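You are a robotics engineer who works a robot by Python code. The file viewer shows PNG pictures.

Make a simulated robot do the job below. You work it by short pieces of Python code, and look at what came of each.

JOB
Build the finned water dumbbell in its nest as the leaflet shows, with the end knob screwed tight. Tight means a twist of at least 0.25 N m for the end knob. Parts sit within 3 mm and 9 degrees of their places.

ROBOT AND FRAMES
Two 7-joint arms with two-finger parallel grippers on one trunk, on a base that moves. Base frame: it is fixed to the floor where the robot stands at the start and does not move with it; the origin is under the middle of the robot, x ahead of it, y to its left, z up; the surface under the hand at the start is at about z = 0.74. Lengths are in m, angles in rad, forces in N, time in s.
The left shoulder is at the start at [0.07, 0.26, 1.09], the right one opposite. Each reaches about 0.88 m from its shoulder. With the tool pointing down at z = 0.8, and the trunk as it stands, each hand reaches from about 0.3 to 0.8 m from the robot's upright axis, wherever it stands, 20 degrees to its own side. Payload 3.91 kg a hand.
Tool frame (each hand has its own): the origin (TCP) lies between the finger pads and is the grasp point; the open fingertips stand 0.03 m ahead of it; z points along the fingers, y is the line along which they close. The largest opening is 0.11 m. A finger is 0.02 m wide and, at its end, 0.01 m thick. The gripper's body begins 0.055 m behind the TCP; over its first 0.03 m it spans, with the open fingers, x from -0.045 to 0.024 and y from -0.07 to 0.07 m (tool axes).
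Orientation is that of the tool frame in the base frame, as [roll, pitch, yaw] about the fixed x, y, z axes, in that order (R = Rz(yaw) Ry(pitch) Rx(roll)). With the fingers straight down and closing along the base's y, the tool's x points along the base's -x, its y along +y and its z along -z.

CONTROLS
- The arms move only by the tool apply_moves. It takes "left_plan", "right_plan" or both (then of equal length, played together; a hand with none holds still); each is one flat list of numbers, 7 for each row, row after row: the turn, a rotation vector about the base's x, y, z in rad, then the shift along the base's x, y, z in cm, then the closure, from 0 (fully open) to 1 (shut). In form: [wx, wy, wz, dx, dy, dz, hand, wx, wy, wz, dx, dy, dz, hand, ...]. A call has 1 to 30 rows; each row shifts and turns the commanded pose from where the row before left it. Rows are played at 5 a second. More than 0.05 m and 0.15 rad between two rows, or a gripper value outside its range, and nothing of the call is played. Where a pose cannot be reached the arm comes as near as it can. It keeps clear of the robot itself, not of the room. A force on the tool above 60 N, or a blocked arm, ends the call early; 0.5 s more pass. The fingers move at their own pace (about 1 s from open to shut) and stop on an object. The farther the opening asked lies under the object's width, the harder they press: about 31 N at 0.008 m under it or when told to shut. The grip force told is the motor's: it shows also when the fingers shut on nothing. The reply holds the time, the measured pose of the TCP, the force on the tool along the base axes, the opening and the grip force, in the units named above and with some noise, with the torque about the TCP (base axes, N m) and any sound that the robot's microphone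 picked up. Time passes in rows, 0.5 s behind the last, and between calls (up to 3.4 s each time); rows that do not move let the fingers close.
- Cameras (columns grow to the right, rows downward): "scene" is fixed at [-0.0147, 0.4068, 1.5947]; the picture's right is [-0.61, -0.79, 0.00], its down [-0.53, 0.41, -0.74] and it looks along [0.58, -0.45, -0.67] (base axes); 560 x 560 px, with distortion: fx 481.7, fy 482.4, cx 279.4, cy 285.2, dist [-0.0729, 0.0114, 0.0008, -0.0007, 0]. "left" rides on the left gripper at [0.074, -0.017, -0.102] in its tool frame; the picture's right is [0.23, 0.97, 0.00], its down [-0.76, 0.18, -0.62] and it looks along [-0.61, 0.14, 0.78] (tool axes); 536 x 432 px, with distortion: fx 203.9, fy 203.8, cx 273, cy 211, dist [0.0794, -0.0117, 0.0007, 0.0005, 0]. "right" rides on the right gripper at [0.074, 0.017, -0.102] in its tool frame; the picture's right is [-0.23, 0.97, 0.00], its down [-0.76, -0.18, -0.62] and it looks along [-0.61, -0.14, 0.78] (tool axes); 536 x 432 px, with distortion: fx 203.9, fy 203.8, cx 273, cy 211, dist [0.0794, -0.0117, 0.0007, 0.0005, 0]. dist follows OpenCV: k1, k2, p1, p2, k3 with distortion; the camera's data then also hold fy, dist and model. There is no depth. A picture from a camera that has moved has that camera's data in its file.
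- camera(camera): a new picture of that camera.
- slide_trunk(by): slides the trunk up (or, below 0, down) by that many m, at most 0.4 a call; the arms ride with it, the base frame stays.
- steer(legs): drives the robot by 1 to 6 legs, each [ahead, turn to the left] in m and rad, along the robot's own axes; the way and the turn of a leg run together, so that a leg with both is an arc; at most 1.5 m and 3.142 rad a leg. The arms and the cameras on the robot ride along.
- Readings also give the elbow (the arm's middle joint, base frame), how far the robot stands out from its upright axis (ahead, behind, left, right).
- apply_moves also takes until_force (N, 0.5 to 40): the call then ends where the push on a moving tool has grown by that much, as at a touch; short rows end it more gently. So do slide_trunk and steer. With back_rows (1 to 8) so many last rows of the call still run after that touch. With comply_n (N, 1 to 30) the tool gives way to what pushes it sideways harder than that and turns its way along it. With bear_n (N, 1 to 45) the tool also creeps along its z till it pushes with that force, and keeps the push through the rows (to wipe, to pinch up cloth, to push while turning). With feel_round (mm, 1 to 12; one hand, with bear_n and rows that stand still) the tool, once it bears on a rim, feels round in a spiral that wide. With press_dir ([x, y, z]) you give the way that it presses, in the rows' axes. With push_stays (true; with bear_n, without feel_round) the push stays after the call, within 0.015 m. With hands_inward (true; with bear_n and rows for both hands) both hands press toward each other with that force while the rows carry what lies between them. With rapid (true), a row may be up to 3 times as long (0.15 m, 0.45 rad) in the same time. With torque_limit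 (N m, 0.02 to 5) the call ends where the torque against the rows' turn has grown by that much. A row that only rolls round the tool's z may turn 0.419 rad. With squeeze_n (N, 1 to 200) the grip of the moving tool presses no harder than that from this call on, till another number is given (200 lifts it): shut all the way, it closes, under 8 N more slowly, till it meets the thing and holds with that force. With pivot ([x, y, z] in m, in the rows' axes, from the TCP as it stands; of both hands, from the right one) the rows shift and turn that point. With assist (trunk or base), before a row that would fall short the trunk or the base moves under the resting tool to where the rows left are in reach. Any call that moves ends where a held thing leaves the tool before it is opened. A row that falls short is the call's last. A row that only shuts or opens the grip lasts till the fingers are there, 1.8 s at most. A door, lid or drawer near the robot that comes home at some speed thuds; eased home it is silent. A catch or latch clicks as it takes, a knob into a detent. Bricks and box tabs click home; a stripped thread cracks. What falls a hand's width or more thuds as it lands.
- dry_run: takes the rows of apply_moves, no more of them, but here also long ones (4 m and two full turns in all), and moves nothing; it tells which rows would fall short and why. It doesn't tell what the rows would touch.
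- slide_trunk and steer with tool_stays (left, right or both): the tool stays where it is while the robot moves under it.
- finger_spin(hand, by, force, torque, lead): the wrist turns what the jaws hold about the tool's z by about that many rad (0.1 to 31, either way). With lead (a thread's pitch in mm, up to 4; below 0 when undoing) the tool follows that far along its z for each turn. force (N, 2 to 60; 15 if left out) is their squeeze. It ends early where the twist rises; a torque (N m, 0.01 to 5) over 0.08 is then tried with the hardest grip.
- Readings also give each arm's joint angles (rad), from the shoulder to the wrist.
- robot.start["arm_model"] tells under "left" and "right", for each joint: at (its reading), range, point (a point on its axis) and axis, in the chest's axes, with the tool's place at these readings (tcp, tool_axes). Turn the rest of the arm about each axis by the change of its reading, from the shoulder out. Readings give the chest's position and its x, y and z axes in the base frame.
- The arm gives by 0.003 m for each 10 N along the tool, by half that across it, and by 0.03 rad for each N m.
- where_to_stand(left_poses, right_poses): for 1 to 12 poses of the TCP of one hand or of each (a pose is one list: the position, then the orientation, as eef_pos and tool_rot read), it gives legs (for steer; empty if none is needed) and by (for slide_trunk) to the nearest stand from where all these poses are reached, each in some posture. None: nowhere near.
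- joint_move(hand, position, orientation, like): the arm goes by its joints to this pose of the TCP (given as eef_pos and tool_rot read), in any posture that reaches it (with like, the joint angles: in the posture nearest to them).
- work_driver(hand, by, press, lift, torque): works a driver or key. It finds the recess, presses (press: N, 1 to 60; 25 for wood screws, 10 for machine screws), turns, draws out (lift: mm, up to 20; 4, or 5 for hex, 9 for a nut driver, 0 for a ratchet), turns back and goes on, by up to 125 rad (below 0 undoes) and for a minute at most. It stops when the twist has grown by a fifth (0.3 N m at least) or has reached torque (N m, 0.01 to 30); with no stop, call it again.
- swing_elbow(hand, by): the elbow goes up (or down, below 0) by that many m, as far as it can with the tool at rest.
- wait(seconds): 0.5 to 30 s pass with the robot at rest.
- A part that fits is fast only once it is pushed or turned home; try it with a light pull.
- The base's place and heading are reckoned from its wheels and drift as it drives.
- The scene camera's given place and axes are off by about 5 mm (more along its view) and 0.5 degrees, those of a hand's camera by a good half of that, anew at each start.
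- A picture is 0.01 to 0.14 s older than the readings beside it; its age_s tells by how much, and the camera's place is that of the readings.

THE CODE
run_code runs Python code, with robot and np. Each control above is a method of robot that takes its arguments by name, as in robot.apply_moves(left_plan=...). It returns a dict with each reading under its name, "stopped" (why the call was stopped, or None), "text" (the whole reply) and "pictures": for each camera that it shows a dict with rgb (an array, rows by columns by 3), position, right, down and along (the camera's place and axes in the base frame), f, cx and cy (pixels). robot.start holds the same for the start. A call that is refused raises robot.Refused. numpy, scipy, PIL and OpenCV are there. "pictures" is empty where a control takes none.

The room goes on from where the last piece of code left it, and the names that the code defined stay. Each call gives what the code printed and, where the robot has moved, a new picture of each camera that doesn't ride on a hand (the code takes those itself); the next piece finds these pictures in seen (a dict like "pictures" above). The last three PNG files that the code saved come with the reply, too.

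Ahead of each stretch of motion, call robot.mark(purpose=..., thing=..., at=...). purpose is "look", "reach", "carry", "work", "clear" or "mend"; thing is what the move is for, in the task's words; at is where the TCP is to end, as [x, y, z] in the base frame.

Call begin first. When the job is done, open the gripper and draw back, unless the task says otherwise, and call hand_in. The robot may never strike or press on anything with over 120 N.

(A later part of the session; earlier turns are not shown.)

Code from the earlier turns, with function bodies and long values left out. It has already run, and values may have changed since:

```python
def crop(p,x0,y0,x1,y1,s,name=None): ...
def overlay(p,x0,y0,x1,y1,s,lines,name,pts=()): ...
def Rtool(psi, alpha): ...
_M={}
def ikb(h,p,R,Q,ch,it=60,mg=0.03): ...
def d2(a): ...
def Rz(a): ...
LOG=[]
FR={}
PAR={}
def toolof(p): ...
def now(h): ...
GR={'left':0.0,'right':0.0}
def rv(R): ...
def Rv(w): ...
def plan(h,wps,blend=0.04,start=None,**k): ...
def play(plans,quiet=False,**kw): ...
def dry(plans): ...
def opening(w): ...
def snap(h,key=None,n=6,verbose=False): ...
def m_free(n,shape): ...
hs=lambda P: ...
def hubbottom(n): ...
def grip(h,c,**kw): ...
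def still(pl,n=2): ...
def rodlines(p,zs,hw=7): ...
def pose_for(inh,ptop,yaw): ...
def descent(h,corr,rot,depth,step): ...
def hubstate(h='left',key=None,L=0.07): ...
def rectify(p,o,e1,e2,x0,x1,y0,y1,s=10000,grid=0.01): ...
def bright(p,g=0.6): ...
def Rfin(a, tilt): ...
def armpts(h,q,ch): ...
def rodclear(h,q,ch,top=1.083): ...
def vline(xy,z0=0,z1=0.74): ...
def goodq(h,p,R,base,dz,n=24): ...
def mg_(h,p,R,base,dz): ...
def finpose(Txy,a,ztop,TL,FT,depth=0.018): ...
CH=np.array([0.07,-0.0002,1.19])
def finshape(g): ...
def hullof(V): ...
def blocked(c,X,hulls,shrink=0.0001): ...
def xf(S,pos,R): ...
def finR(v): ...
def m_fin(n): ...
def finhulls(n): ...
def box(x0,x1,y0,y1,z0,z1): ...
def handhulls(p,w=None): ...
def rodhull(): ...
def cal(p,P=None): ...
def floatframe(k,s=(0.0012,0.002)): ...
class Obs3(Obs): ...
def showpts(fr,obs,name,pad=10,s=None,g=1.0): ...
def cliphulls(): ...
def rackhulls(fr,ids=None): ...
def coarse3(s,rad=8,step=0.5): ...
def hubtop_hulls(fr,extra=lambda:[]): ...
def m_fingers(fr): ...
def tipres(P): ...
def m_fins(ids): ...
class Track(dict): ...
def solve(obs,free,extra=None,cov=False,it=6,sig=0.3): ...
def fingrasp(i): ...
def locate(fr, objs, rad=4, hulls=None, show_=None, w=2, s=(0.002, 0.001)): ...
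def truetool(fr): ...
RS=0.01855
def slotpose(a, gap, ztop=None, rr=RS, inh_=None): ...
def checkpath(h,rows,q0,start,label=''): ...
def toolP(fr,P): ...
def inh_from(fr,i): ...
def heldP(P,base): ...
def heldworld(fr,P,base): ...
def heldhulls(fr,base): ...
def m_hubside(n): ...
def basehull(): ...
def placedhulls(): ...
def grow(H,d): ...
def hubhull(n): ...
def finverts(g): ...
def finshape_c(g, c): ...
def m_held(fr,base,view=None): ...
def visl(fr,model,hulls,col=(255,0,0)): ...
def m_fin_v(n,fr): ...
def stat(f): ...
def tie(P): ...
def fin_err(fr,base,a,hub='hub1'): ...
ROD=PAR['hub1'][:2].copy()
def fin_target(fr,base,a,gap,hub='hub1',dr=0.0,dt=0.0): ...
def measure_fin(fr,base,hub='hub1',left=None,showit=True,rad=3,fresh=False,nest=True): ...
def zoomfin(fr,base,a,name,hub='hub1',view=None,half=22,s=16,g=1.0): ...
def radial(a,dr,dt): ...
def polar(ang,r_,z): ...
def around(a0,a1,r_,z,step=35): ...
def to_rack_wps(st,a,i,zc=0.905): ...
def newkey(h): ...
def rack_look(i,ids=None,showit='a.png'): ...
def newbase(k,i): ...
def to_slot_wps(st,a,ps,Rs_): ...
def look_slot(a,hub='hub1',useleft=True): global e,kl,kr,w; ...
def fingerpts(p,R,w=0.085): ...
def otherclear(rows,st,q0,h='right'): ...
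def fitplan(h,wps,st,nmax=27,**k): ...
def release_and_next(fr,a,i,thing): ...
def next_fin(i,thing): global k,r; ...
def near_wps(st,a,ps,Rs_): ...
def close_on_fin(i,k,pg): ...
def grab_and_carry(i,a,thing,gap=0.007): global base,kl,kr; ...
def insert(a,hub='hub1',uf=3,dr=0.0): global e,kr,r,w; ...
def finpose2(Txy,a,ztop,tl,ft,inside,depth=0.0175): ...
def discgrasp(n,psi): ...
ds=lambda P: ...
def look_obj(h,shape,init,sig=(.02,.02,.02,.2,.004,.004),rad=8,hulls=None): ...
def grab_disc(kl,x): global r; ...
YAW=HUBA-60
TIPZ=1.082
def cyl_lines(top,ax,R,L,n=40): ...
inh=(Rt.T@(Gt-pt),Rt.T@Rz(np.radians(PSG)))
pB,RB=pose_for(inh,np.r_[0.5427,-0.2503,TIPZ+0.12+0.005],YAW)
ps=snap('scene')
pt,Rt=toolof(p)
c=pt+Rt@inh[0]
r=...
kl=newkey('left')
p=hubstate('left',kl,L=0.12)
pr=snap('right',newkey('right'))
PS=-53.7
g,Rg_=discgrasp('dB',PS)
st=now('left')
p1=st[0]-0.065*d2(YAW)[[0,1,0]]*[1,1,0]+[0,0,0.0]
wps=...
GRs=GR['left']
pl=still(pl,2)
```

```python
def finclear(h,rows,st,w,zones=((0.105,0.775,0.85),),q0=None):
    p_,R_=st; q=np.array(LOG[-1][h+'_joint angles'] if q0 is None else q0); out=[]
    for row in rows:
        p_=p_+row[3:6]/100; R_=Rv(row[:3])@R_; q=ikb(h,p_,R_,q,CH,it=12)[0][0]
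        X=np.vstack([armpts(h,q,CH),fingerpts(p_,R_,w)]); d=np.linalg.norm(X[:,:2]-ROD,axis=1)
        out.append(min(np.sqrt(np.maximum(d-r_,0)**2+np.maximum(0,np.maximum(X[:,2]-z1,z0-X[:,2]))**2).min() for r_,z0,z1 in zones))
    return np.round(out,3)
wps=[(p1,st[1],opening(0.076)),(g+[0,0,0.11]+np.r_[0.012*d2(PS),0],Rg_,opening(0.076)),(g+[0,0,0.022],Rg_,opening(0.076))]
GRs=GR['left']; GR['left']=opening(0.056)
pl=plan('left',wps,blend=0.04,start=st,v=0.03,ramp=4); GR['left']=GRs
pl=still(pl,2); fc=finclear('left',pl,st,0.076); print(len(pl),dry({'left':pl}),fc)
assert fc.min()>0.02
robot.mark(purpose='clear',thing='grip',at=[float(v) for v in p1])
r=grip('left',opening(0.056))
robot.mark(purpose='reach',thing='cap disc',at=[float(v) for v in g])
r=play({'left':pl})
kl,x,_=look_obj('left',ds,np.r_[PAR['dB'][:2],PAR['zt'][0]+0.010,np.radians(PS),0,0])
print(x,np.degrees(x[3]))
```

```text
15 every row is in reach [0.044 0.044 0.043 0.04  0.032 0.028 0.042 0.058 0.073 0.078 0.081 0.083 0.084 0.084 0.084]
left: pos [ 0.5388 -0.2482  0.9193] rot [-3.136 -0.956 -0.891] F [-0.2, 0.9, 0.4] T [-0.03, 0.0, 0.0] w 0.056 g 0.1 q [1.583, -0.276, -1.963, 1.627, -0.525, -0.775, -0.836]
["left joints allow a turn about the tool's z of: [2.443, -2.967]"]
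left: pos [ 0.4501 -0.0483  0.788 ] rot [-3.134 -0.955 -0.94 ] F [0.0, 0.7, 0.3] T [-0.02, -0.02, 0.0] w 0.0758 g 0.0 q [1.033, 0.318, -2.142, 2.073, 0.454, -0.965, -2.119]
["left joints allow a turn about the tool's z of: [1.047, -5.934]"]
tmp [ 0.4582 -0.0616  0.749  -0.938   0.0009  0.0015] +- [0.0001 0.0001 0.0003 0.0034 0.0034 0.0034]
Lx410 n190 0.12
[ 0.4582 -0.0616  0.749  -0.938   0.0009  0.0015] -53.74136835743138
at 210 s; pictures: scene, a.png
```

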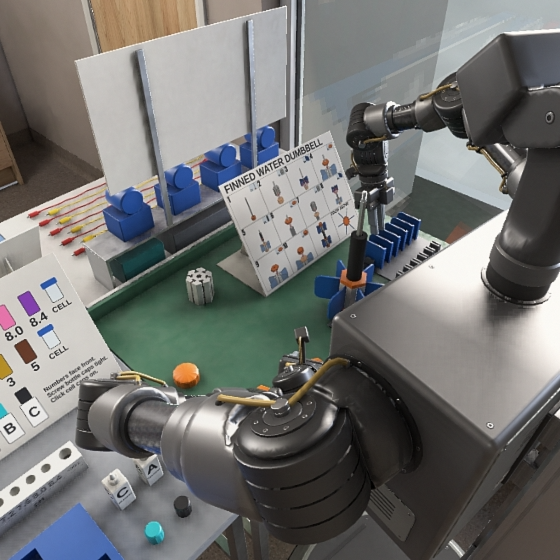

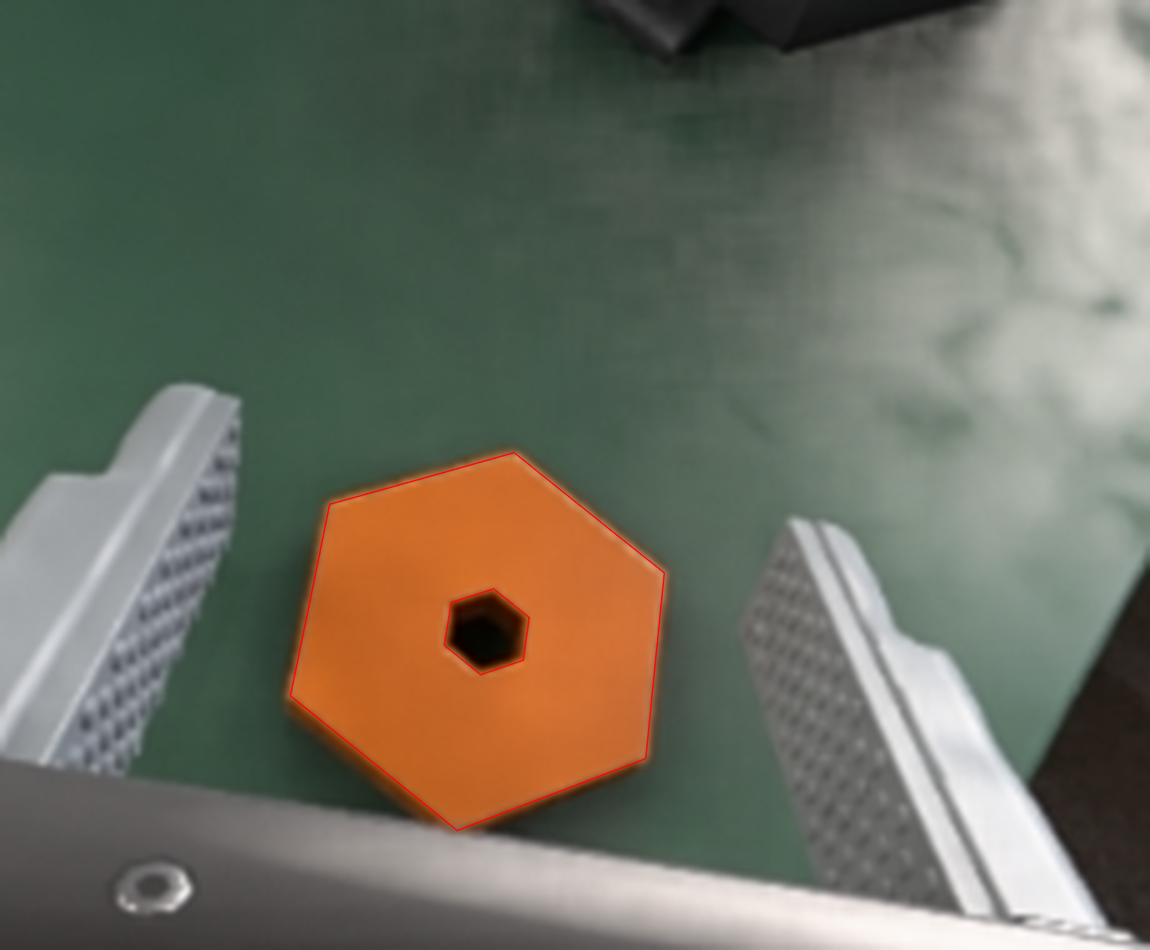

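```python
def grab_disc(kl,x,clr=0.002):
    global r
    st=toolof(FR[kl]); psi=np.degrees(x[3]); g=np.r_[x[:2]-0.017*d2(psi),x[2]-0.010+0.0252+clr]; Rg_=Rtool(psi,55); dz=st[0][2]-g[2]
    pl=np.vstack([descent('left',g-st[0],rv(Rg_@st[1].T),dz-0.005,0.005),descent('left',[0,0,0],[0,0,0],0.005,0.0017)])
    r=play({'left':pl},until_force=2.5)
    if r['stopped']: r=play({'left':np.array([[0,0,0,0,0,0.1,GR['left']]])})
    r=grip('left',1.0)
    return look_obj('left',ds,x)
print(LOG[-1]['left_elbow'])
kl,x,inh=grab_disc(kl,x); print(inh)
```

```text
[0.4493, 0.3566, 0.9878]
left: pos [ 0.4481 -0.0502  0.7662] rot [ 3.133 -0.959 -0.934] F [-0.3, 0.4, -0.4] T [0.03, -0.04, 0.06] w 0.0758 g 0.0 q [0.993, 0.314, -2.155, 2.011, 0.48, -0.901, -2.14]
["left joints allow a turn about the tool's z of: [1.047, -6.109]"]
left: pos [ 0.4482 -0.0501  0.766 ] rot [ 3.133 -0.958 -0.934] F [-1.9, 0.2, 1.6] T [0.01, 0.03, 0.0] w 0.0564 g 30.8 q [0.993, 0.314, -2.155, 2.009, 0.476, -0.901, -2.138]
["left joints allow a turn about the tool's z of: [1.047, -6.109]"]
tmp [ 0.4566 -0.0621  0.7492 -0.9403 -0.0002  0.0001] +- [0.0001 0.0001 0.0002 0.0033 0.0033 0.0034]
Lx420 n150 0.13
(array([-0.0048,  0.    ,  0.0231]), array([[ 0.577 ,  0.0038,  0.8168],
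       [-0.0013, -1.    ,  0.0056],
       [ 0.8168, -0.0042, -0.577 ]]))
at 213 s; pictures: scene, a.png
```

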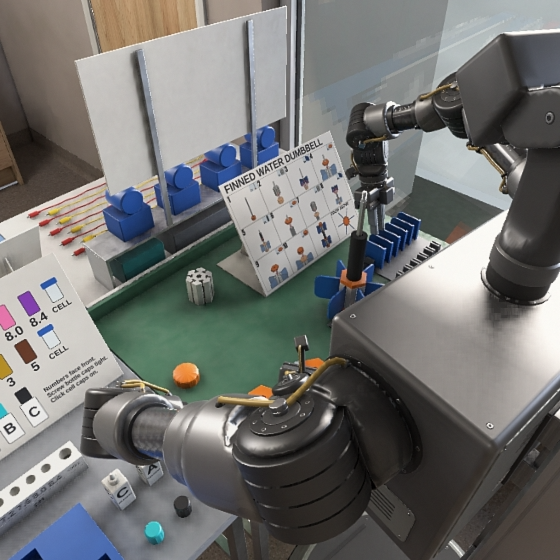

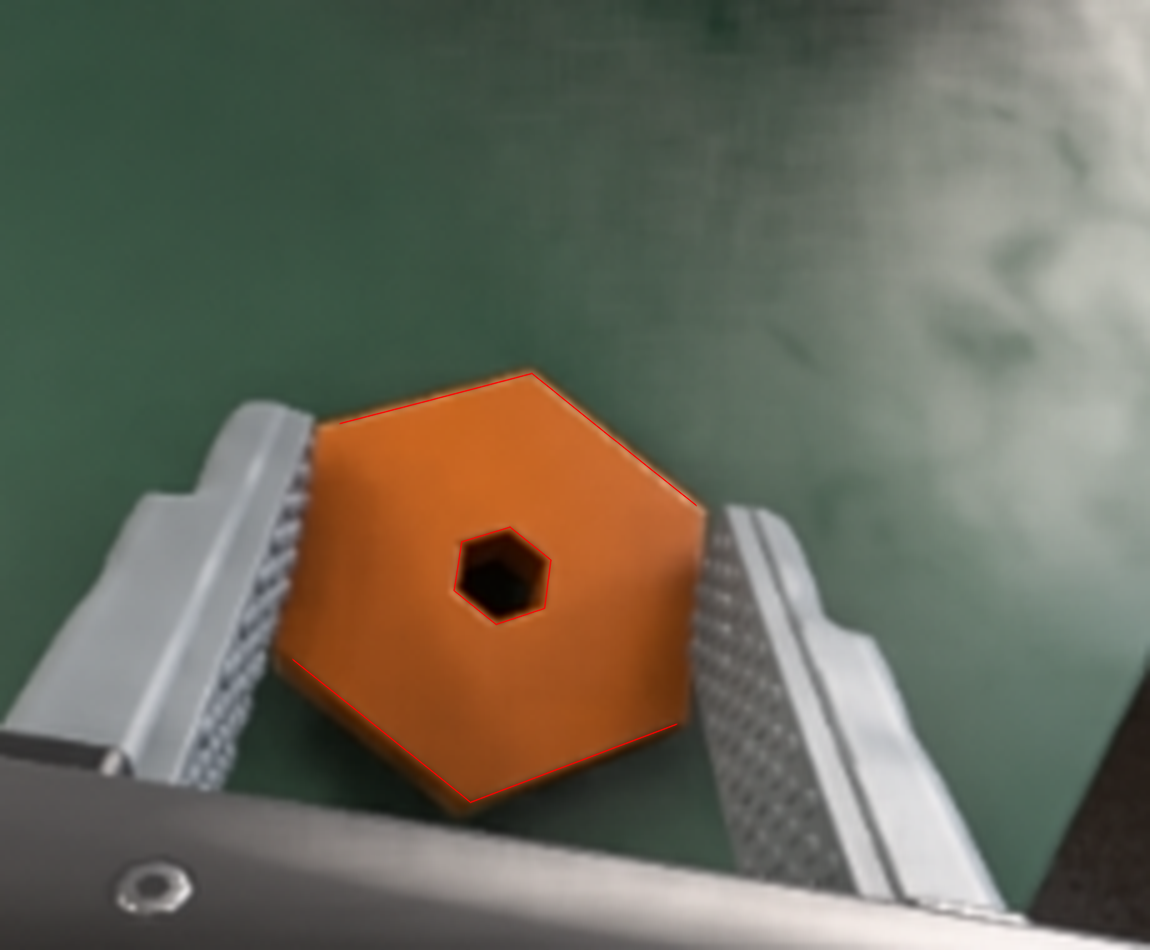

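```python
def carry_over_tip(L,gap=0.005,lift=0.045,via=(),xy=(0.5426,-0.2502)):
    st=toolof(FR[kl]); pB,RB=pose_for(inh,np.r_[xy,TIPZ+L+gap],YAW)
    wps=[(st[0]+[0,0,lift],st[1],None)]+list(via)+[(pB+np.r_[-0.075*d2(YAW),0.014],RB,None),(pB+[0,0,0.012],RB,None),(pB,RB,None)]
    pl=still(plan('left',wps,blend=0.03,start=st,v=0.033,ramp=5),2)
    # lowest clearance of the part over the tip while it passes it
    p_,R_=st; cl=[]
    for row in pl:
        p_=p_+row[3:6]/100; R_=Rv(row[:3])@R_; c=p_+R_@inh[0]
        cl.append((round(float(np.linalg.norm(c[:2]-ROD)),3),round(float(c[2]-L-TIPZ),3)))
    print(len(pl),dry({'left':pl}),cl); checkpath('left',pl,LOG[-1]['left_joint angles'],st)
    assert all(z>0.003 or d>0.055 for d,z in cl)
    return pl
pl=carry_over_tip(0.010)
robot.mark(purpose='carry',thing='cap disc',at=[float(v) for v in pose_for(inh,np.r_[ROD,0.9865],YAW)[0]])
r=play({'left':pl})
kl=newkey('left'); p=hubstate('left',kl,L=0.01)
def circ3(c,R,n=32): t=np.linspace(0,2*np.pi,n+1); return c+R*np.c_[np.cos(t),np.sin(t),0*t]
pt,Rt=toolof(p); c=pt+Rt@inh[0]
q=dict(cal(p)); q['rgb']=(255*(p['rgbf']/255)**0.55).astype(np.uint8)
overlay(q,250,165,290,205,22,[(circ3(np.r_[c[:2],TIPZ],0.004),(0,255,0))],'a.png')
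```

```text
20 every row is in reach [(0.207, -0.338), (0.207, -0.323), (0.206, -0.3), (0.196, -0.273), (0.184, -0.243), (0.171, -0.213), (0.159, -0.183), (0.146, -0.153), (0.134, -0.123), (0.121, -0.093), (0.109, -0.063), (0.096, -0.033), (0.084, -0.004), (0.063, 0.018), (0.034, 0.018), (0.011, 0.017), (0.0, 0.01), (0.0, 0.005), (0.0, 0.005), (0.0, 0.005)]
 rows 20 rod clear 0.083 margin 0.18 err 0.0 q end [ 1.98 -0.22 -1.65  1.75 -0.9  -0.5  -0.49]
left: pos [ 0.5338 -0.2385  1.1143] rot [ 3.138 -0.958 -0.88 ] F [0.3, 0.4, 0.2] T [0.01, -0.02, -0.04] w 0.0564 g 31.6 q [1.998, -0.225, -1.672, 1.751, -0.881, -0.499, -0.473]
["left joints allow a turn about the tool's z of: [1.745, -3.665]"]
top [ 0.5426 -0.2497  1.0962] bottom [ 0.5426 -0.2497  1.0862] axis [-0.0065  0.0004  1.    ] yaw -50.41
at 217 s; pictures: scene, a.png
```

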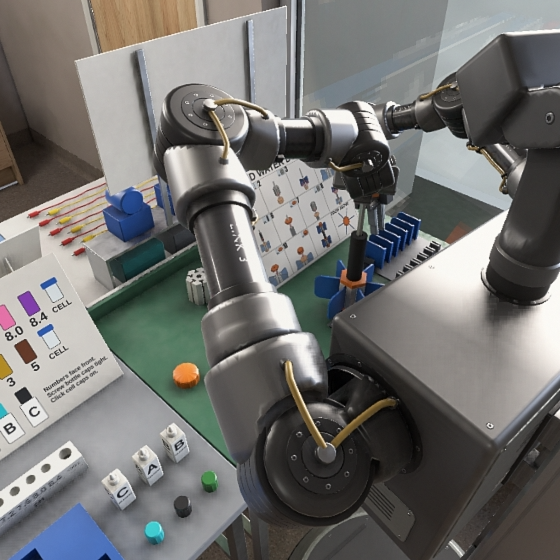

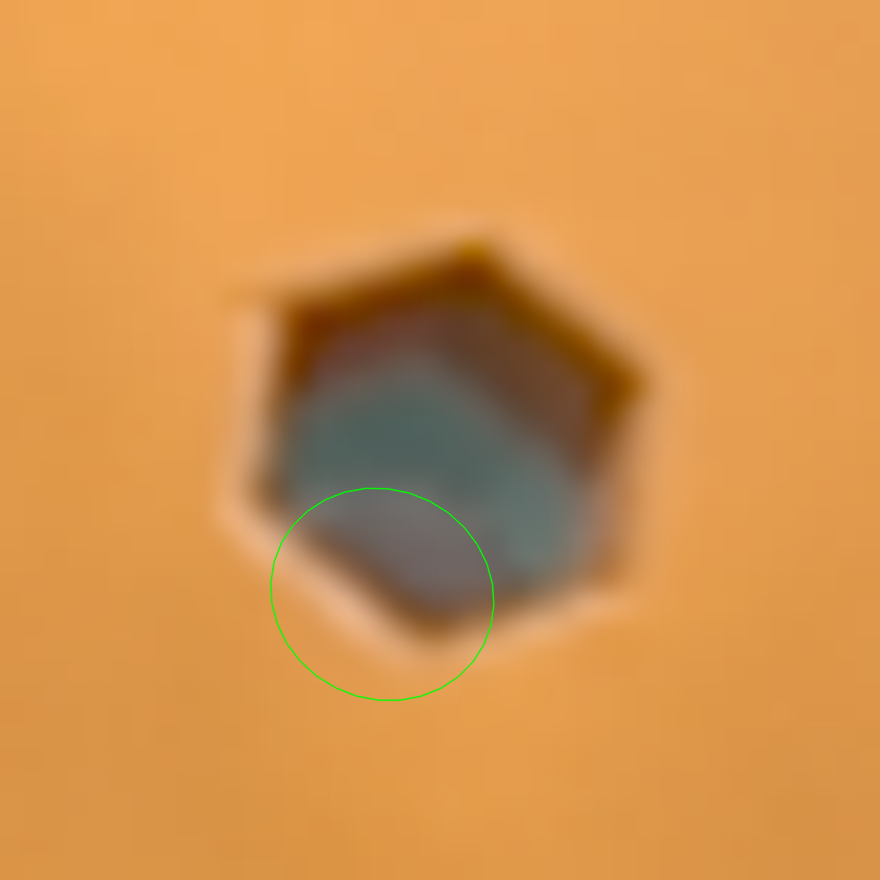

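```python
Ro=Rt@inh[1]; rot=rv(Rz(np.radians(YAW))@Ro.T)
r=play({'left':descent('left',[0,-0.0002,0],rot*0.6,0.044,0.0022)},until_force=3)
if not r['stopped']:
    d=c[2]-0.044-0.9865
    pl=np.vstack([descent('left',[0,0,0],[0,0,0],d-0.006,0.008),descent('left',[0,0,0],[0,0,0],0.0105,0.0015)]); print(len(pl))
    r=play({'left':pl},until_force=3.5)
kl=newkey('left'); p=hubstate('left',kl,L=0.01)
crop(p,150,60,400,260,4,'a.png')
```

```text
left: pos [ 0.5334 -0.2376  1.0694] rot [ 3.138 -0.958 -0.878] F [-0.6, 0.3, 0.4] T [-0.02, 0.01, -0.05] w 0.0564 g 30.7 q [1.916, -0.243, -1.737, 1.759, -0.834, -0.586, -0.504]
["left joints allow a turn about the tool's z of: [1.396, -3.84]"]
15
left: pos [ 0.5337 -0.2376  1.0045] rot [ 3.138 -0.958 -0.878] F [-0.4, -0.2, 0.7] T [0.01, 0.03, 0.02] w 0.0564 g 31.0 q [1.789, -0.264, -1.848, 1.744, -0.726, -0.698, -0.59]
STOPPED stopped in row 15 (left hand): the force on the tool changed by as much as was asked; the commanded pose now lies on the row's line, as far along as the tool got
["left joints allow a turn about the tool's z of: [1.047, -3.665]", "stopped in row 15 (left hand): the force on the tool changed by as much as was asked; the commanded pose now lies on the row's line, as far along as the tool got"]
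top [ 0.5424 -0.2516  0.987 ] bottom [ 0.5424 -0.2516  0.977 ] axis [-0.0045  0.0003  1.    ] yaw -50.31
at 226 s; pictures: scene, a.png
```

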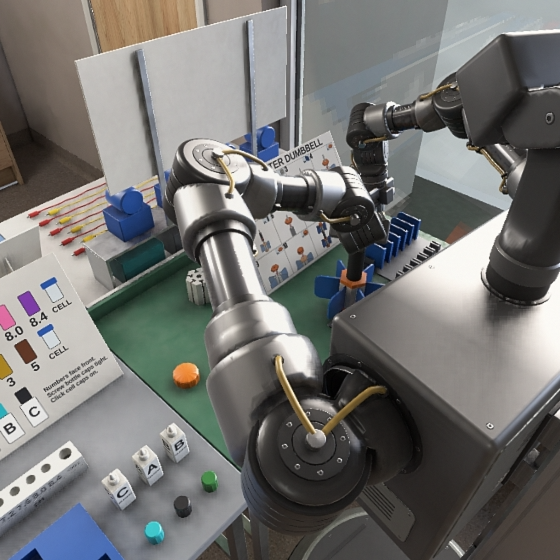

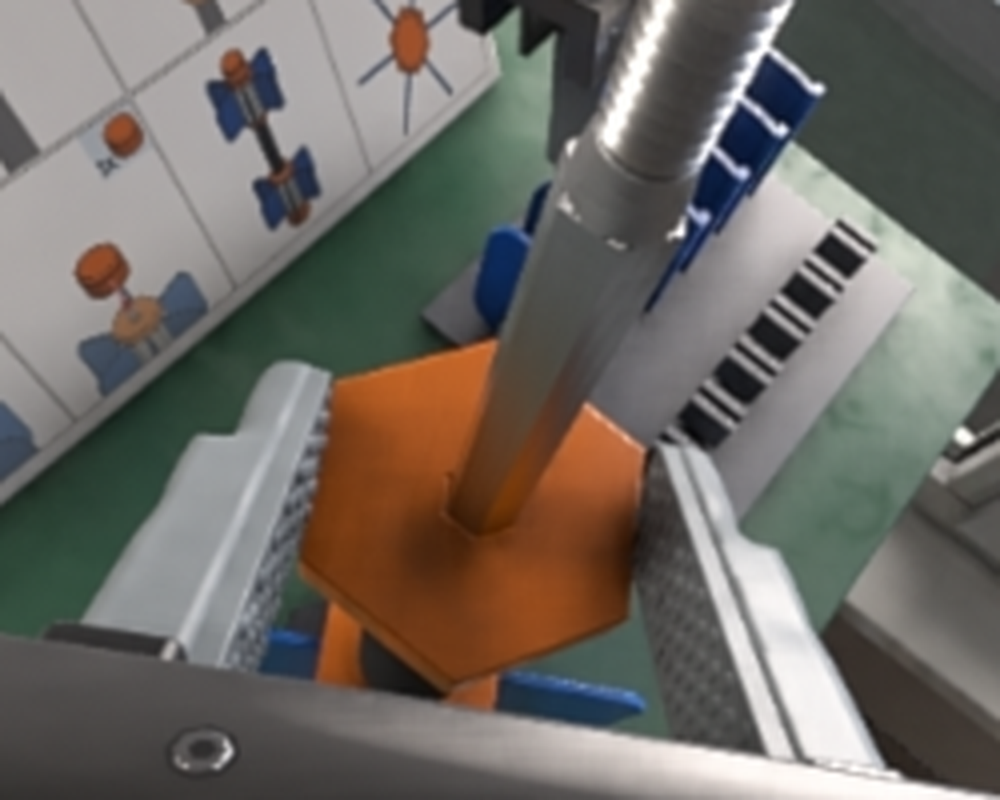

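```python
K_thread=kl
PS=np.degrees(PAR['hubB'][2])-60; Rg_=Rtool(PS,55); g=np.r_[PAR['hubB'][:2]-0.009*d2(PS),0.788]
st=now('left')
p1=st[0]+np.r_[-0.06*d2(YAW),0.012]
pre=g+np.r_[-0.03*d2(PS),0.035]
wps=[(p1,st[1],opening(0.08)),(g+np.r_[-0.075*d2(PS),0.085],Rg_,opening(0.08)),(pre,Rg_,opening(0.08))]
GRs=GR['left']; GR['left']=opening(0.076)
pl=plan('left',wps,blend=0.04,start=st,v=0.036,ramp=4); GR['left']=GRs
pl=still(pl,2); fc=finclear('left',pl,st,0.076); print(len(pl),dry({'left':pl}),fc); checkpath('left',pl,LOG[-1]['left_joint angles'],st)
t=dry({'left':np.vstack([pl,np.r_[0,0,0,(g-pre)*100,0.3]])}); print(t, mg_('left',g,Rg_,(0,0,0),0))
assert t=='every row is in reach'
robot.mark(purpose='clear',thing='cap disc',at=[float(v) for v in p1])
r=grip('left',opening(0.076))
robot.mark(purpose='reach',thing='hub',at=[float(v) for v in g])
r=play({'left':pl})
kl,x,_=look_obj('left',hs,np.r_[PAR['hubB'][:2],PAR['zt'][0]+0.070,np.radians(PS),0,0])
print(x,np.degrees(x[3]))
```

```text
19 every row is in reach [0.13  0.134 0.137 0.126 0.113 0.1   0.087 0.08  0.086 0.104 0.129 0.159 0.19  0.215 0.211 0.206 0.205 0.205 0.205]
 rows 19 rod clear 0.047 margin 0.15 err 0.0 q end [ 1.4   0.25 -2.12  1.18 -0.02 -0.16 -1.39]
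every row is in reach 0.5750988077888624
left: pos [ 0.5339 -0.2378  1.0042] rot [ 3.138 -0.958 -0.878] F [0.5, 0.0, 0.1] T [-0.01, 0.03, 0.02] w 0.0755 g 0.0 q [1.789, -0.264, -1.848, 1.744, -0.726, -0.698, -0.59]
["left joints allow a turn about the tool's z of: [1.047, -3.665]"]
left: pos [0.7911 0.0328 0.8235] rot [ 3.141 -0.962 -0.759] F [-0.3, 0.6, -0.4] T [0.03, 0.02, 0.03] w 0.0796 g 0.0 q [1.393, 0.253, -2.112, 1.175, -0.023, -0.154, -1.396]
["left joints allow a turn about the tool's z of: [1.92, -6.283]"]
tmp [ 0.8182  0.0053  0.8098 -0.7541  0.0004  0.0004] +- [0.0001 0.0001 0.0002 0.0019 0.0029 0.0029]
Lx450 n479 0.12
[ 0.8182  0.0053  0.8098 -0.7541  0.0004  0.0004] -43.20645243981919
at 230 s; pictures: scene, a.png
```

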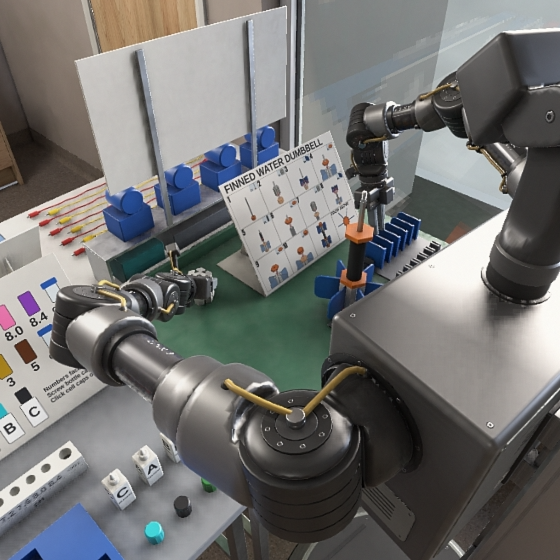

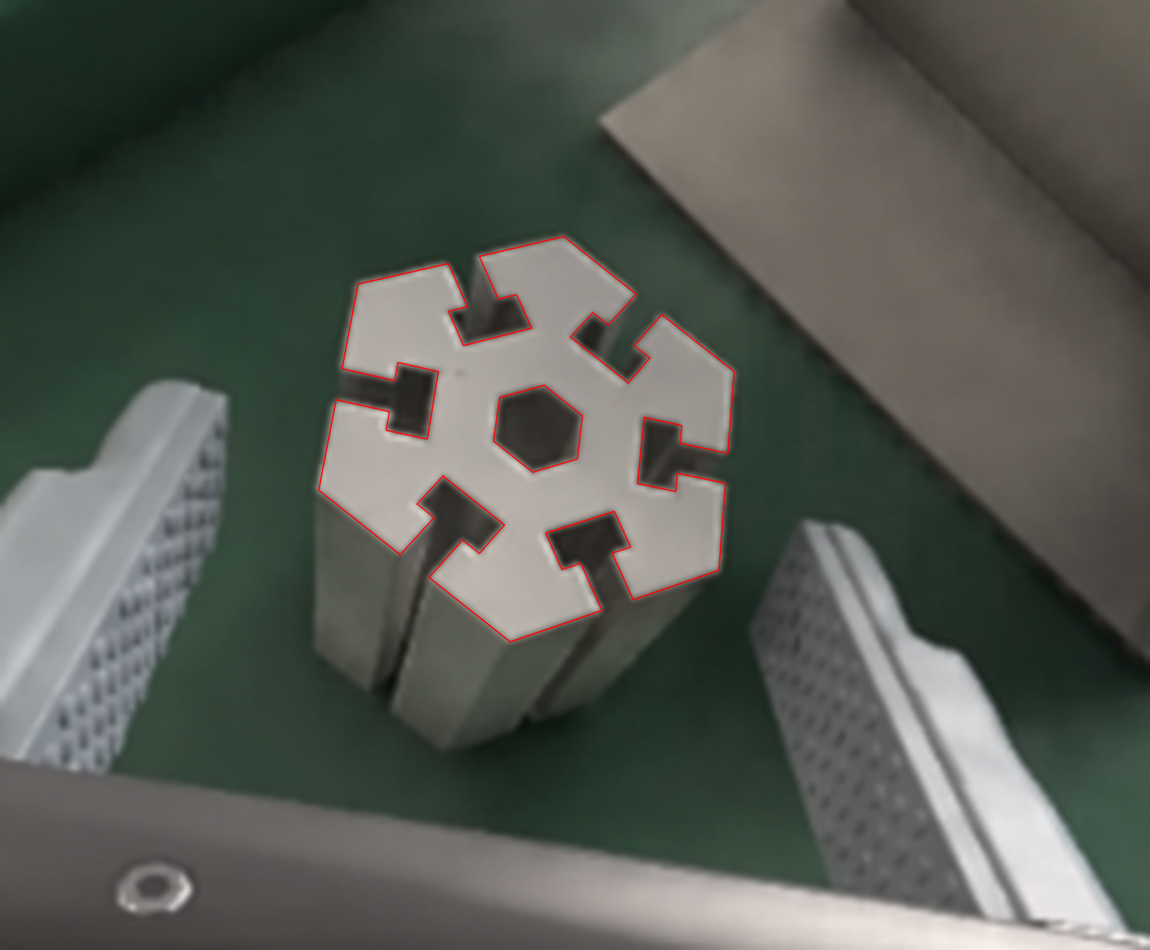

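```python
st=toolof(FR[kl]); PS=np.degrees(x[3]); Rg_=Rtool(PS,55); g=np.r_[x[:2]-0.009*d2(PS),x[2]-0.021]
pl=still(plan('left',[(g,Rg_,opening(0.074))],start=st,v=0.016),1); print(len(pl))
r=play({'left':pl})
r=grip('left',1.0)
kl,x,inh=look_obj('left',hs,x); print(inh)
```

```text
6
left: pos [0.8119 0.0103 0.787 ] rot [ 3.131 -0.958 -0.746] F [-0.2, 0.3, 0.5] T [-0.03, -0.05, 0.03] w 0.0747 g 0.1 q [1.293, 0.127, -2.103, 0.906, -0.005, -0.047, -1.401]
["left joints allow a turn about the tool's z of: [1.92, -5.585]"]
left: pos [0.812  0.0104 0.7868] rot [ 3.131 -0.958 -0.742] F [-0.4, -0.6, 0.3] T [0.01, 0.0, 0.0] w 0.0577 g 30.9 q [1.293, 0.126, -2.101, 0.904, -0.007, -0.047, -1.401]
["left joints allow a turn about the tool's z of: [1.92, -5.585]"]
tmp [ 0.818   0.0053  0.809  -0.7558  0.001   0.0002] +- [0.     0.0001 0.0001 0.0014 0.0024 0.0024]
Lx460 n735 0.16
(array([ 0.0227,  0.0002, -0.0059]), array([[ 0.5717,  0.0069,  0.8204],
       [ 0.0047, -1.    ,  0.0052],
       [ 0.8205,  0.0008, -0.5717]]))
at 233 s; pictures: scene, a.png
```

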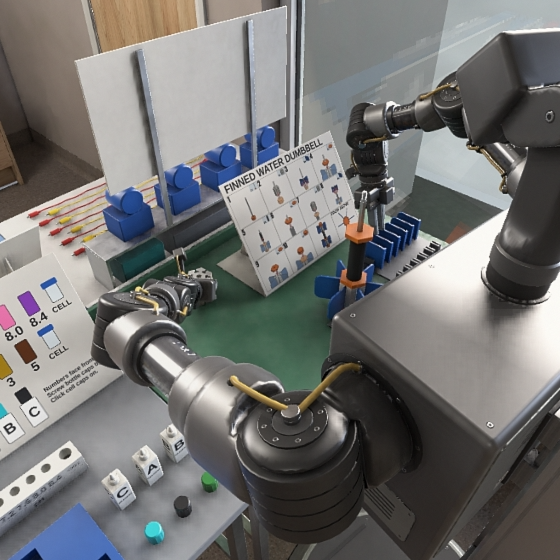

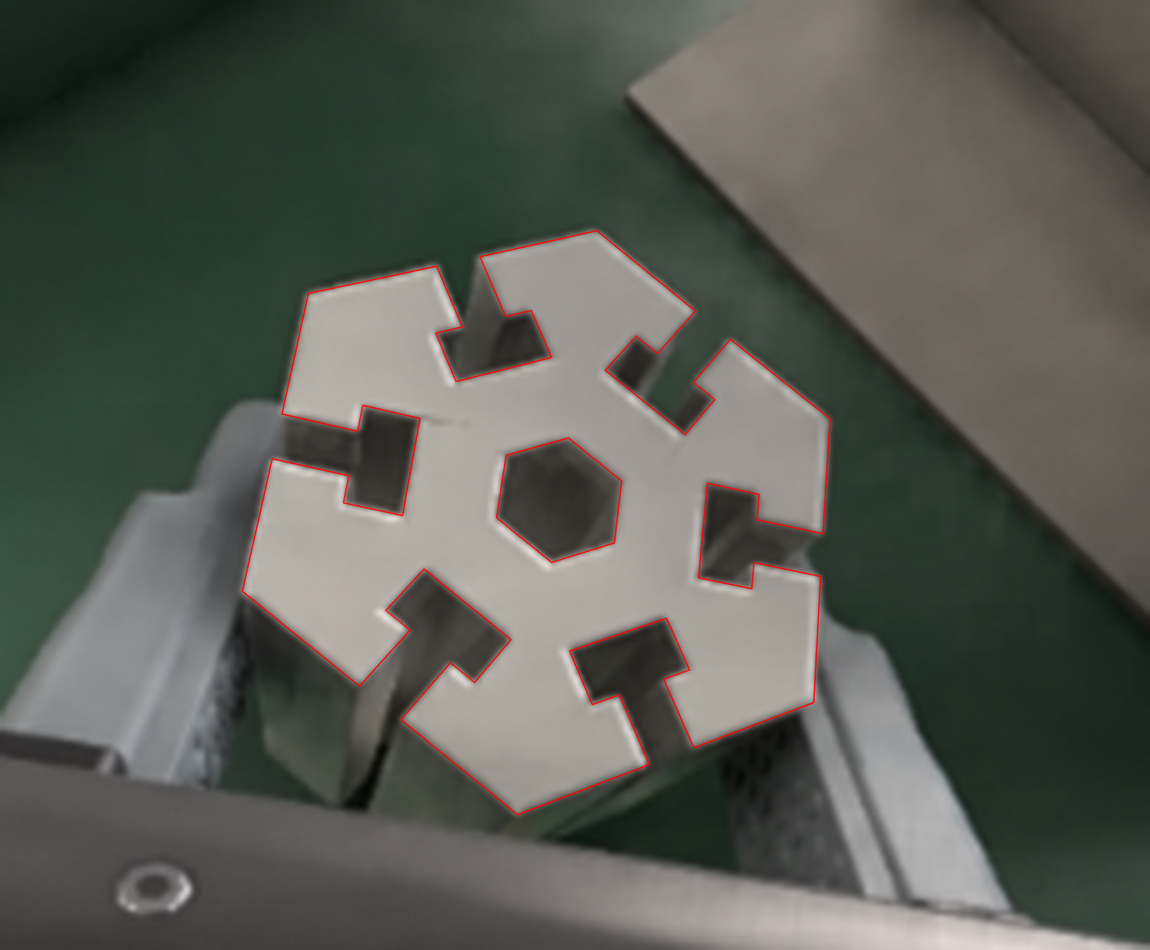

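```python
st=toolof(FR[kl])
pl=carry_over_tip(0.070,gap=0.005,lift=0.04,via=[(np.array([0.70,-0.01,0.96]),Rtool(-46,55),None)],xy=(0.5424,-0.2503))
robot.mark(purpose='carry',thing='hub',at=[float(v) for v in pose_for(inh,np.r_[ROD,1.057],YAW)[0]])
r=play({'left':pl})
kl=newkey('left'); p=hubstate('left',kl,L=0.07)
pt,Rt=toolof(p); c=pt+Rt@inh[0]
ps=snap('scene'); crop(ps,320,140,420,300,6,'b.png')
k2,x2,inh2=look_obj('left',hs,np.r_[c,np.radians(YAW),0,0]); print(inh2)
```

```text
25 every row is in reach [(0.376, -0.338), (0.376, -0.323), (0.372, -0.301), (0.358, -0.278), (0.341, -0.254), (0.324, -0.23), (0.308, -0.205), (0.292, -0.181), (0.271, -0.16), (0.246, -0.141), (0.221, -0.123), (0.196, -0.105), (0.172, -0.087), (0.149, -0.069), (0.126, -0.05), (0.106, -0.032), (0.09, -0.014), (0.078, 0.004), (0.062, 0.018), (0.033, 0.018), (0.011, 0.017), (0.0, 0.01), (0.0, 0.005), (0.0, 0.005), (0.0, 0.005)]
 rows 25 rod clear 0.086 margin 0.17 err 0.0 q end [ 2.09 -0.24 -1.72  1.72 -0.81 -0.42 -0.44]
left: pos [ 0.5364 -0.2455  1.1352] rot [ 3.139 -0.958 -0.878] F [0.2, -0.1, -0.7] T [-0.02, 0.01, 0.0] w 0.0577 g 30.9 q [2.107, -0.243, -1.726, 1.716, -0.81, -0.408, -0.428]
["left joints allow a turn about the tool's z of: [1.222, -3.665]"]
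top [ 0.5418 -0.2514  1.1574] bottom [ 0.542  -0.251   1.0874] axis [-0.0023 -0.0068  1.    ] yaw -50.5
tmp [ 0.5419 -0.2516  1.1572 -0.882   0.0036 -0.0015] +- [0.     0.0001 0.0001 0.0014 0.0025 0.0025]
Lx480 n735 0.18
(array([ 0.0227,  0.0002, -0.0057]), array([[ 0.5733,  0.0051,  0.8193],
       [ 0.0052, -1.    ,  0.0026],
       [ 0.8193,  0.0028, -0.5733]]))
at 238 s; pictures: scene, b.png, a.png
```

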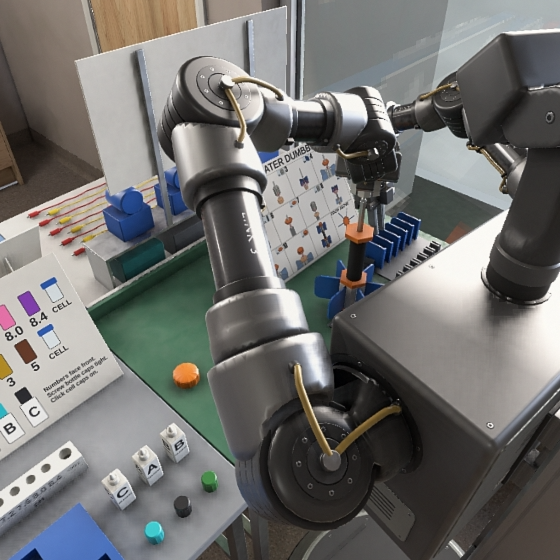

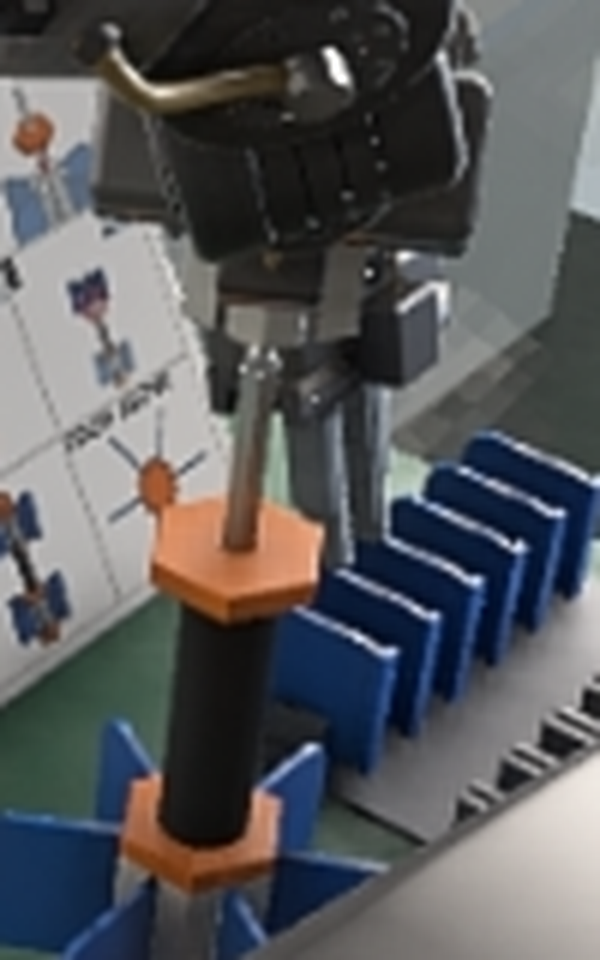

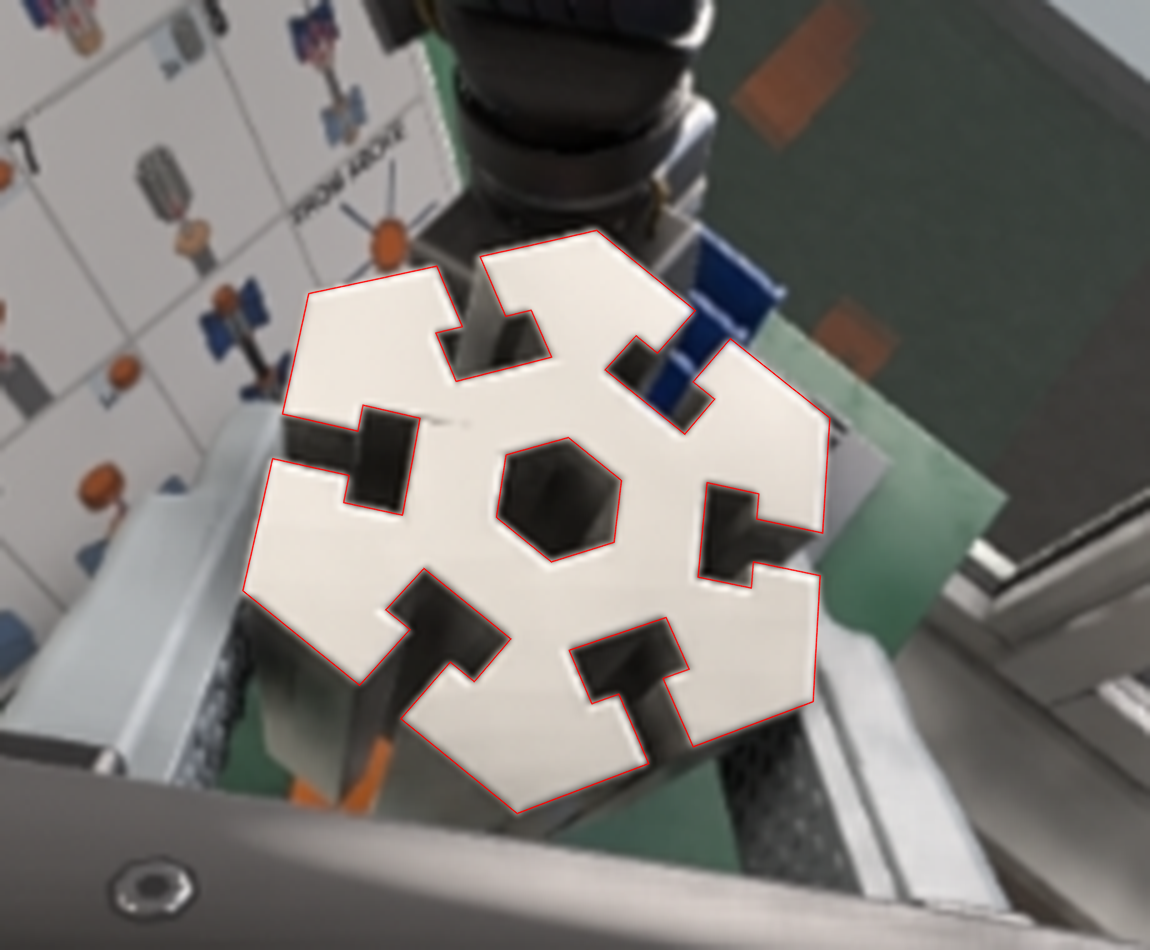

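```python
r=play({'left':descent('left',[0.0002,0.0004,0],[-0.003,0,0],0.042,0.0021)},until_force=3.5)
if not r['stopped']:
    d=c[2]-0.042-1.057
    pl=np.vstack([descent('left',[0,0,0],[0,0,0],d-0.006,0.007),descent('left',[0,0,0],[0,0,0],0.0105,0.0015)]); print(len(pl))
    r=play({'left':pl},until_force=4)
kl=newkey('left'); p=hubstate('left',kl,L=0.07)
crop(p,150,60,400,260,4,'a.png')
```

```text
left: pos [ 0.5372 -0.2444  1.0937] rot [ 3.141 -0.958 -0.878] F [0.5, 0.4, -0.5] T [-0.01, 0.01, 0.02] w 0.0577 g 31.5 q [2.04, -0.265, -1.792, 1.735, -0.764, -0.492, -0.438]
["left joints allow a turn about the tool's z of: [1.047, -3.84]"]
15
left: pos [ 0.5362 -0.245   1.0359] rot [ 3.135 -0.958 -0.873] F [0.9, 0.1, 0.5] T [0.01, 0.05, 0.01] w 0.0577 g 31.1 q [1.925, -0.29, -1.88, 1.733, -0.695, -0.607, -0.49]
STOPPED stopped in row 15 (left hand): the force on the tool changed by as much as was asked; the commanded pose now lies on the row's line, as far along as the tool got
["left joints allow a turn about the tool's z of: [0.698, -4.189]", "stopped in row 15 (left hand): the force on the tool changed by as much as was asked; the commanded pose now lies on the row's line, as far along as the tool got"]
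top [ 0.5419 -0.2506  1.0571] bottom [ 0.542  -0.2506  0.9871] axis [-0.0013 -0.0013  1.    ] yaw -50.43
at 247 s; pictures: scene, a.png
```

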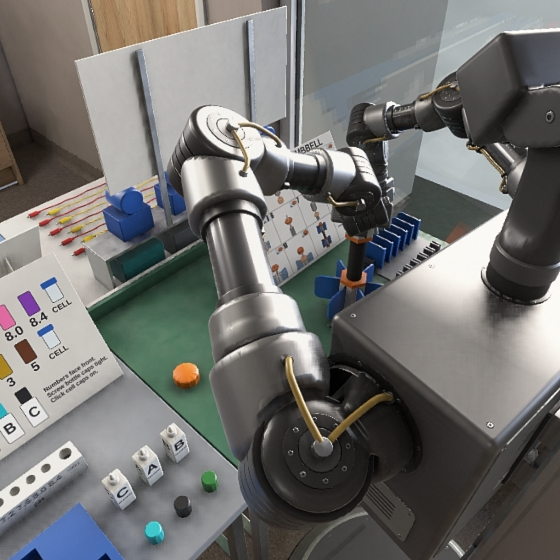

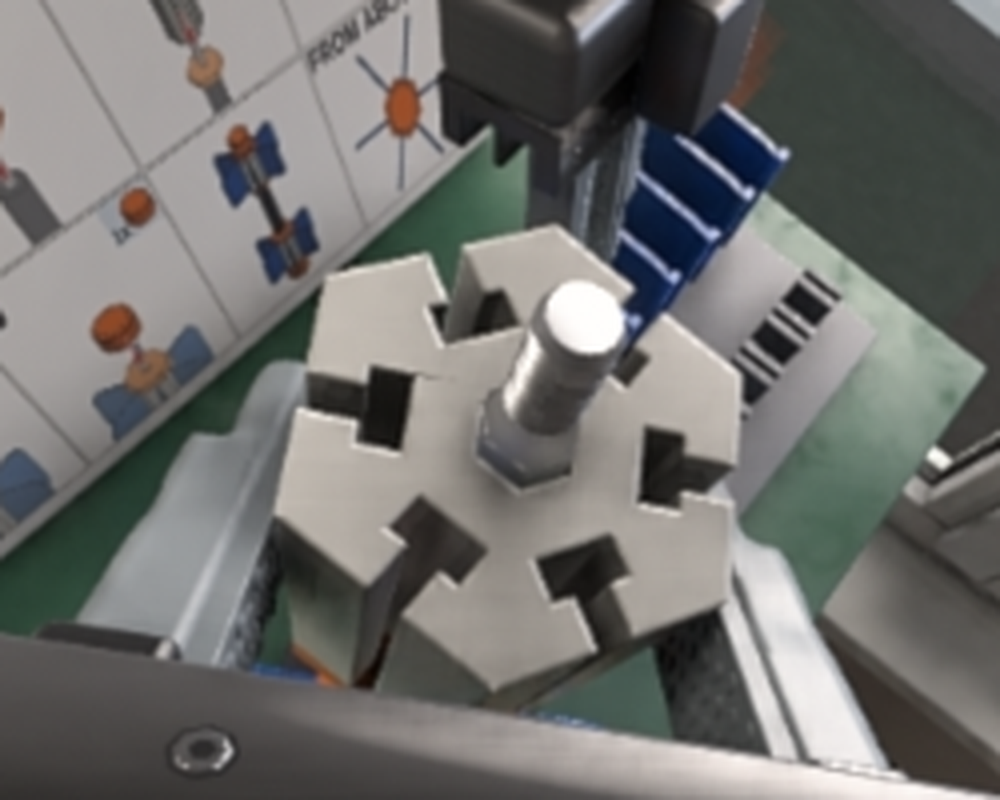

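```python
K_hub2=kl
print(CH); B0=(0,0,0); ZH2=1.057
slots=[-20.6,39.4,99.4,159.4,219.4,-80.6]
import time; t0=time.time()
for dz in (0,0.05):
  for inside,tl in ((0,14),(0,0),(0,-12),(1,14),(1,0),(1,-12),(1,-22)):
    row=[]
    for a_ in slots:
        row.append(min(mg_('right',*finpose2(ROD+RS*d2(a_),a_,ZH2+g_,tl,0.029,inside),B0,dz) for g_ in (0,0.09)))
    rk=[mg_('right',*finpose2(PAR[f'fin{i}'][:2],9,0.8127,tl,0.029,inside),B0,dz) for i in range(6,12)]
    print(dz,'inside' if inside else 'outside',tl,'slots',np.round(row,2),'rack',np.round(rk,2))
print(time.time()-t0)
print(_M['right']['rg'])
```

```text
[ 0.07   -0.0002  1.19  ]
0 outside 14 slots [0.13 0.16 0.31 0.12 0.18 0.27] rack [ 0.23  0.21  0.13 -1.   -1.   -1.  ]
0 outside 0 slots [0.25 0.31 0.36 0.16 0.27 0.19] rack [0.39 0.38 0.38 0.38 0.33 0.06]
0 outside -12 slots [0.29 0.38 0.38 0.05 0.12 0.2 ] rack [0.48 0.51 0.52 0.5  0.5  0.5 ]
0 inside 14 slots [0.05 0.07 0.17 0.12 0.18 0.29] rack [ 0.23  0.18  0.1  -1.   -1.   -1.  ]
0 inside 0 slots [-1.    0.22  0.37  0.3   0.3   0.25] rack [0.4  0.39 0.39 0.38 0.37 0.07]
0 inside -12 slots [-1.    0.36  0.37  0.31  0.21  0.21] rack [0.52 0.51 0.52 0.53 0.47 0.53]
0 inside -22 slots [0.1  0.36 0.45 0.28 0.1  0.13] rack [0.63 0.65 0.67 0.67 0.66 0.65]
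0.05 outside 14 slots [0.21 0.19 0.27 0.1  0.16 0.33] rack [ 0.25  0.24 -1.   -1.   -1.   -1.  ]
0.05 outside 0 slots [0.28 0.32 0.39 0.2  0.31 0.21] rack [ 0.45  0.45  0.42  0.44  0.38 -1.  ]
0.05 outside -12 slots [0.26 0.4  0.45 0.09 0.21 0.2 ] rack [0.59 0.59 0.6  0.6  0.56 0.59]
0.05 inside 14 slots [0.09 0.21 0.32 0.1  0.16 0.26] rack [ 0.25  0.25 -1.   -1.   -1.   -1.  ]
0.05 inside 0 slots [-1.    0.26  0.36  0.28  0.29  0.26] rack [ 0.45  0.45  0.45  0.43  0.41 -1.  ]
0.05 inside -12 slots [0.03 0.39 0.4  0.3  0.2  0.24] rack [0.53 0.59 0.6  0.6  0.59 0.58]
0.05 inside -22 slots [0.16 0.34 0.47 0.31 0.18 0.16] rack [0.71 0.73 0.75 0.74 0.76 0.75]
17.683645248413086
[[-1.1519  2.9671]
 [-0.4014  2.5656]
 [-2.5656  2.5656]
 [ 0.0349  2.5133]
 [-1.4661  1.4661]
 [-2.0071  2.0071]
 [-3.002   3.002 ]]
at 247 s; pictures: none, as the robot has not moved
```

```python
st=now('left')
for PS in (np.degrees(PAR['dC'][2])-60,np.degrees(PAR['dC'][2])-120):
    g,Rg_=discgrasp('dC',PS)
    p1=st[0]+np.r_[-0.07*d2(YAW),0.012]
    wps=[(p1,st[1],opening(0.076)),(g+[0,0,0.10]+np.r_[0.012*d2(PS),0],Rg_,opening(0.076)),(g+[0,0,0.022],Rg_,opening(0.076))]
    GRs=GR['left']; GR['left']=opening(0.076)
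    pl=plan('left',wps,blend=0.04,start=st,v=0.034,ramp=4); GR['left']=GRs
    pl=still(pl,2); fc=finclear('left',pl,st,0.076); print(PS,len(pl),dry({'left':np.vstack([pl,[0,0,0,0,0,-2.2,0.3]])}),fc.min()); checkpath('left',pl,LOG[-1]['left_joint angles'],st); print(mg_('left',g,Rg_,B0,0))
```

```text
-30.370704798039554 19 left hand would fall short: row 10, 11, 12, 13, 14, 15, 16 (row 10: joint 2, 5 at its end (1 is at the shoulder); short by 0.011 m and 0.017 rad; another posture of the arm reaches the last pose; with assist the robot looks for a place from which the rows are in reach) 0.101
 rows 19 rod clear 0.039 margin 0.03 err 0.0156 q end [ 1.38 -0.02 -2.54  2.24 -1.03 -1.66  0.19]
0.14768659022475594
-90.37070479803955 19 every row is in reach 0.116
 rows 19 rod clear 0.04 margin 0.12 err 0.0 q end [ 1.3   0.7  -2.19  1.95 -0.03  0.05 -2.19]
0.6321955970892692
at 247 s; pictures: scene
```

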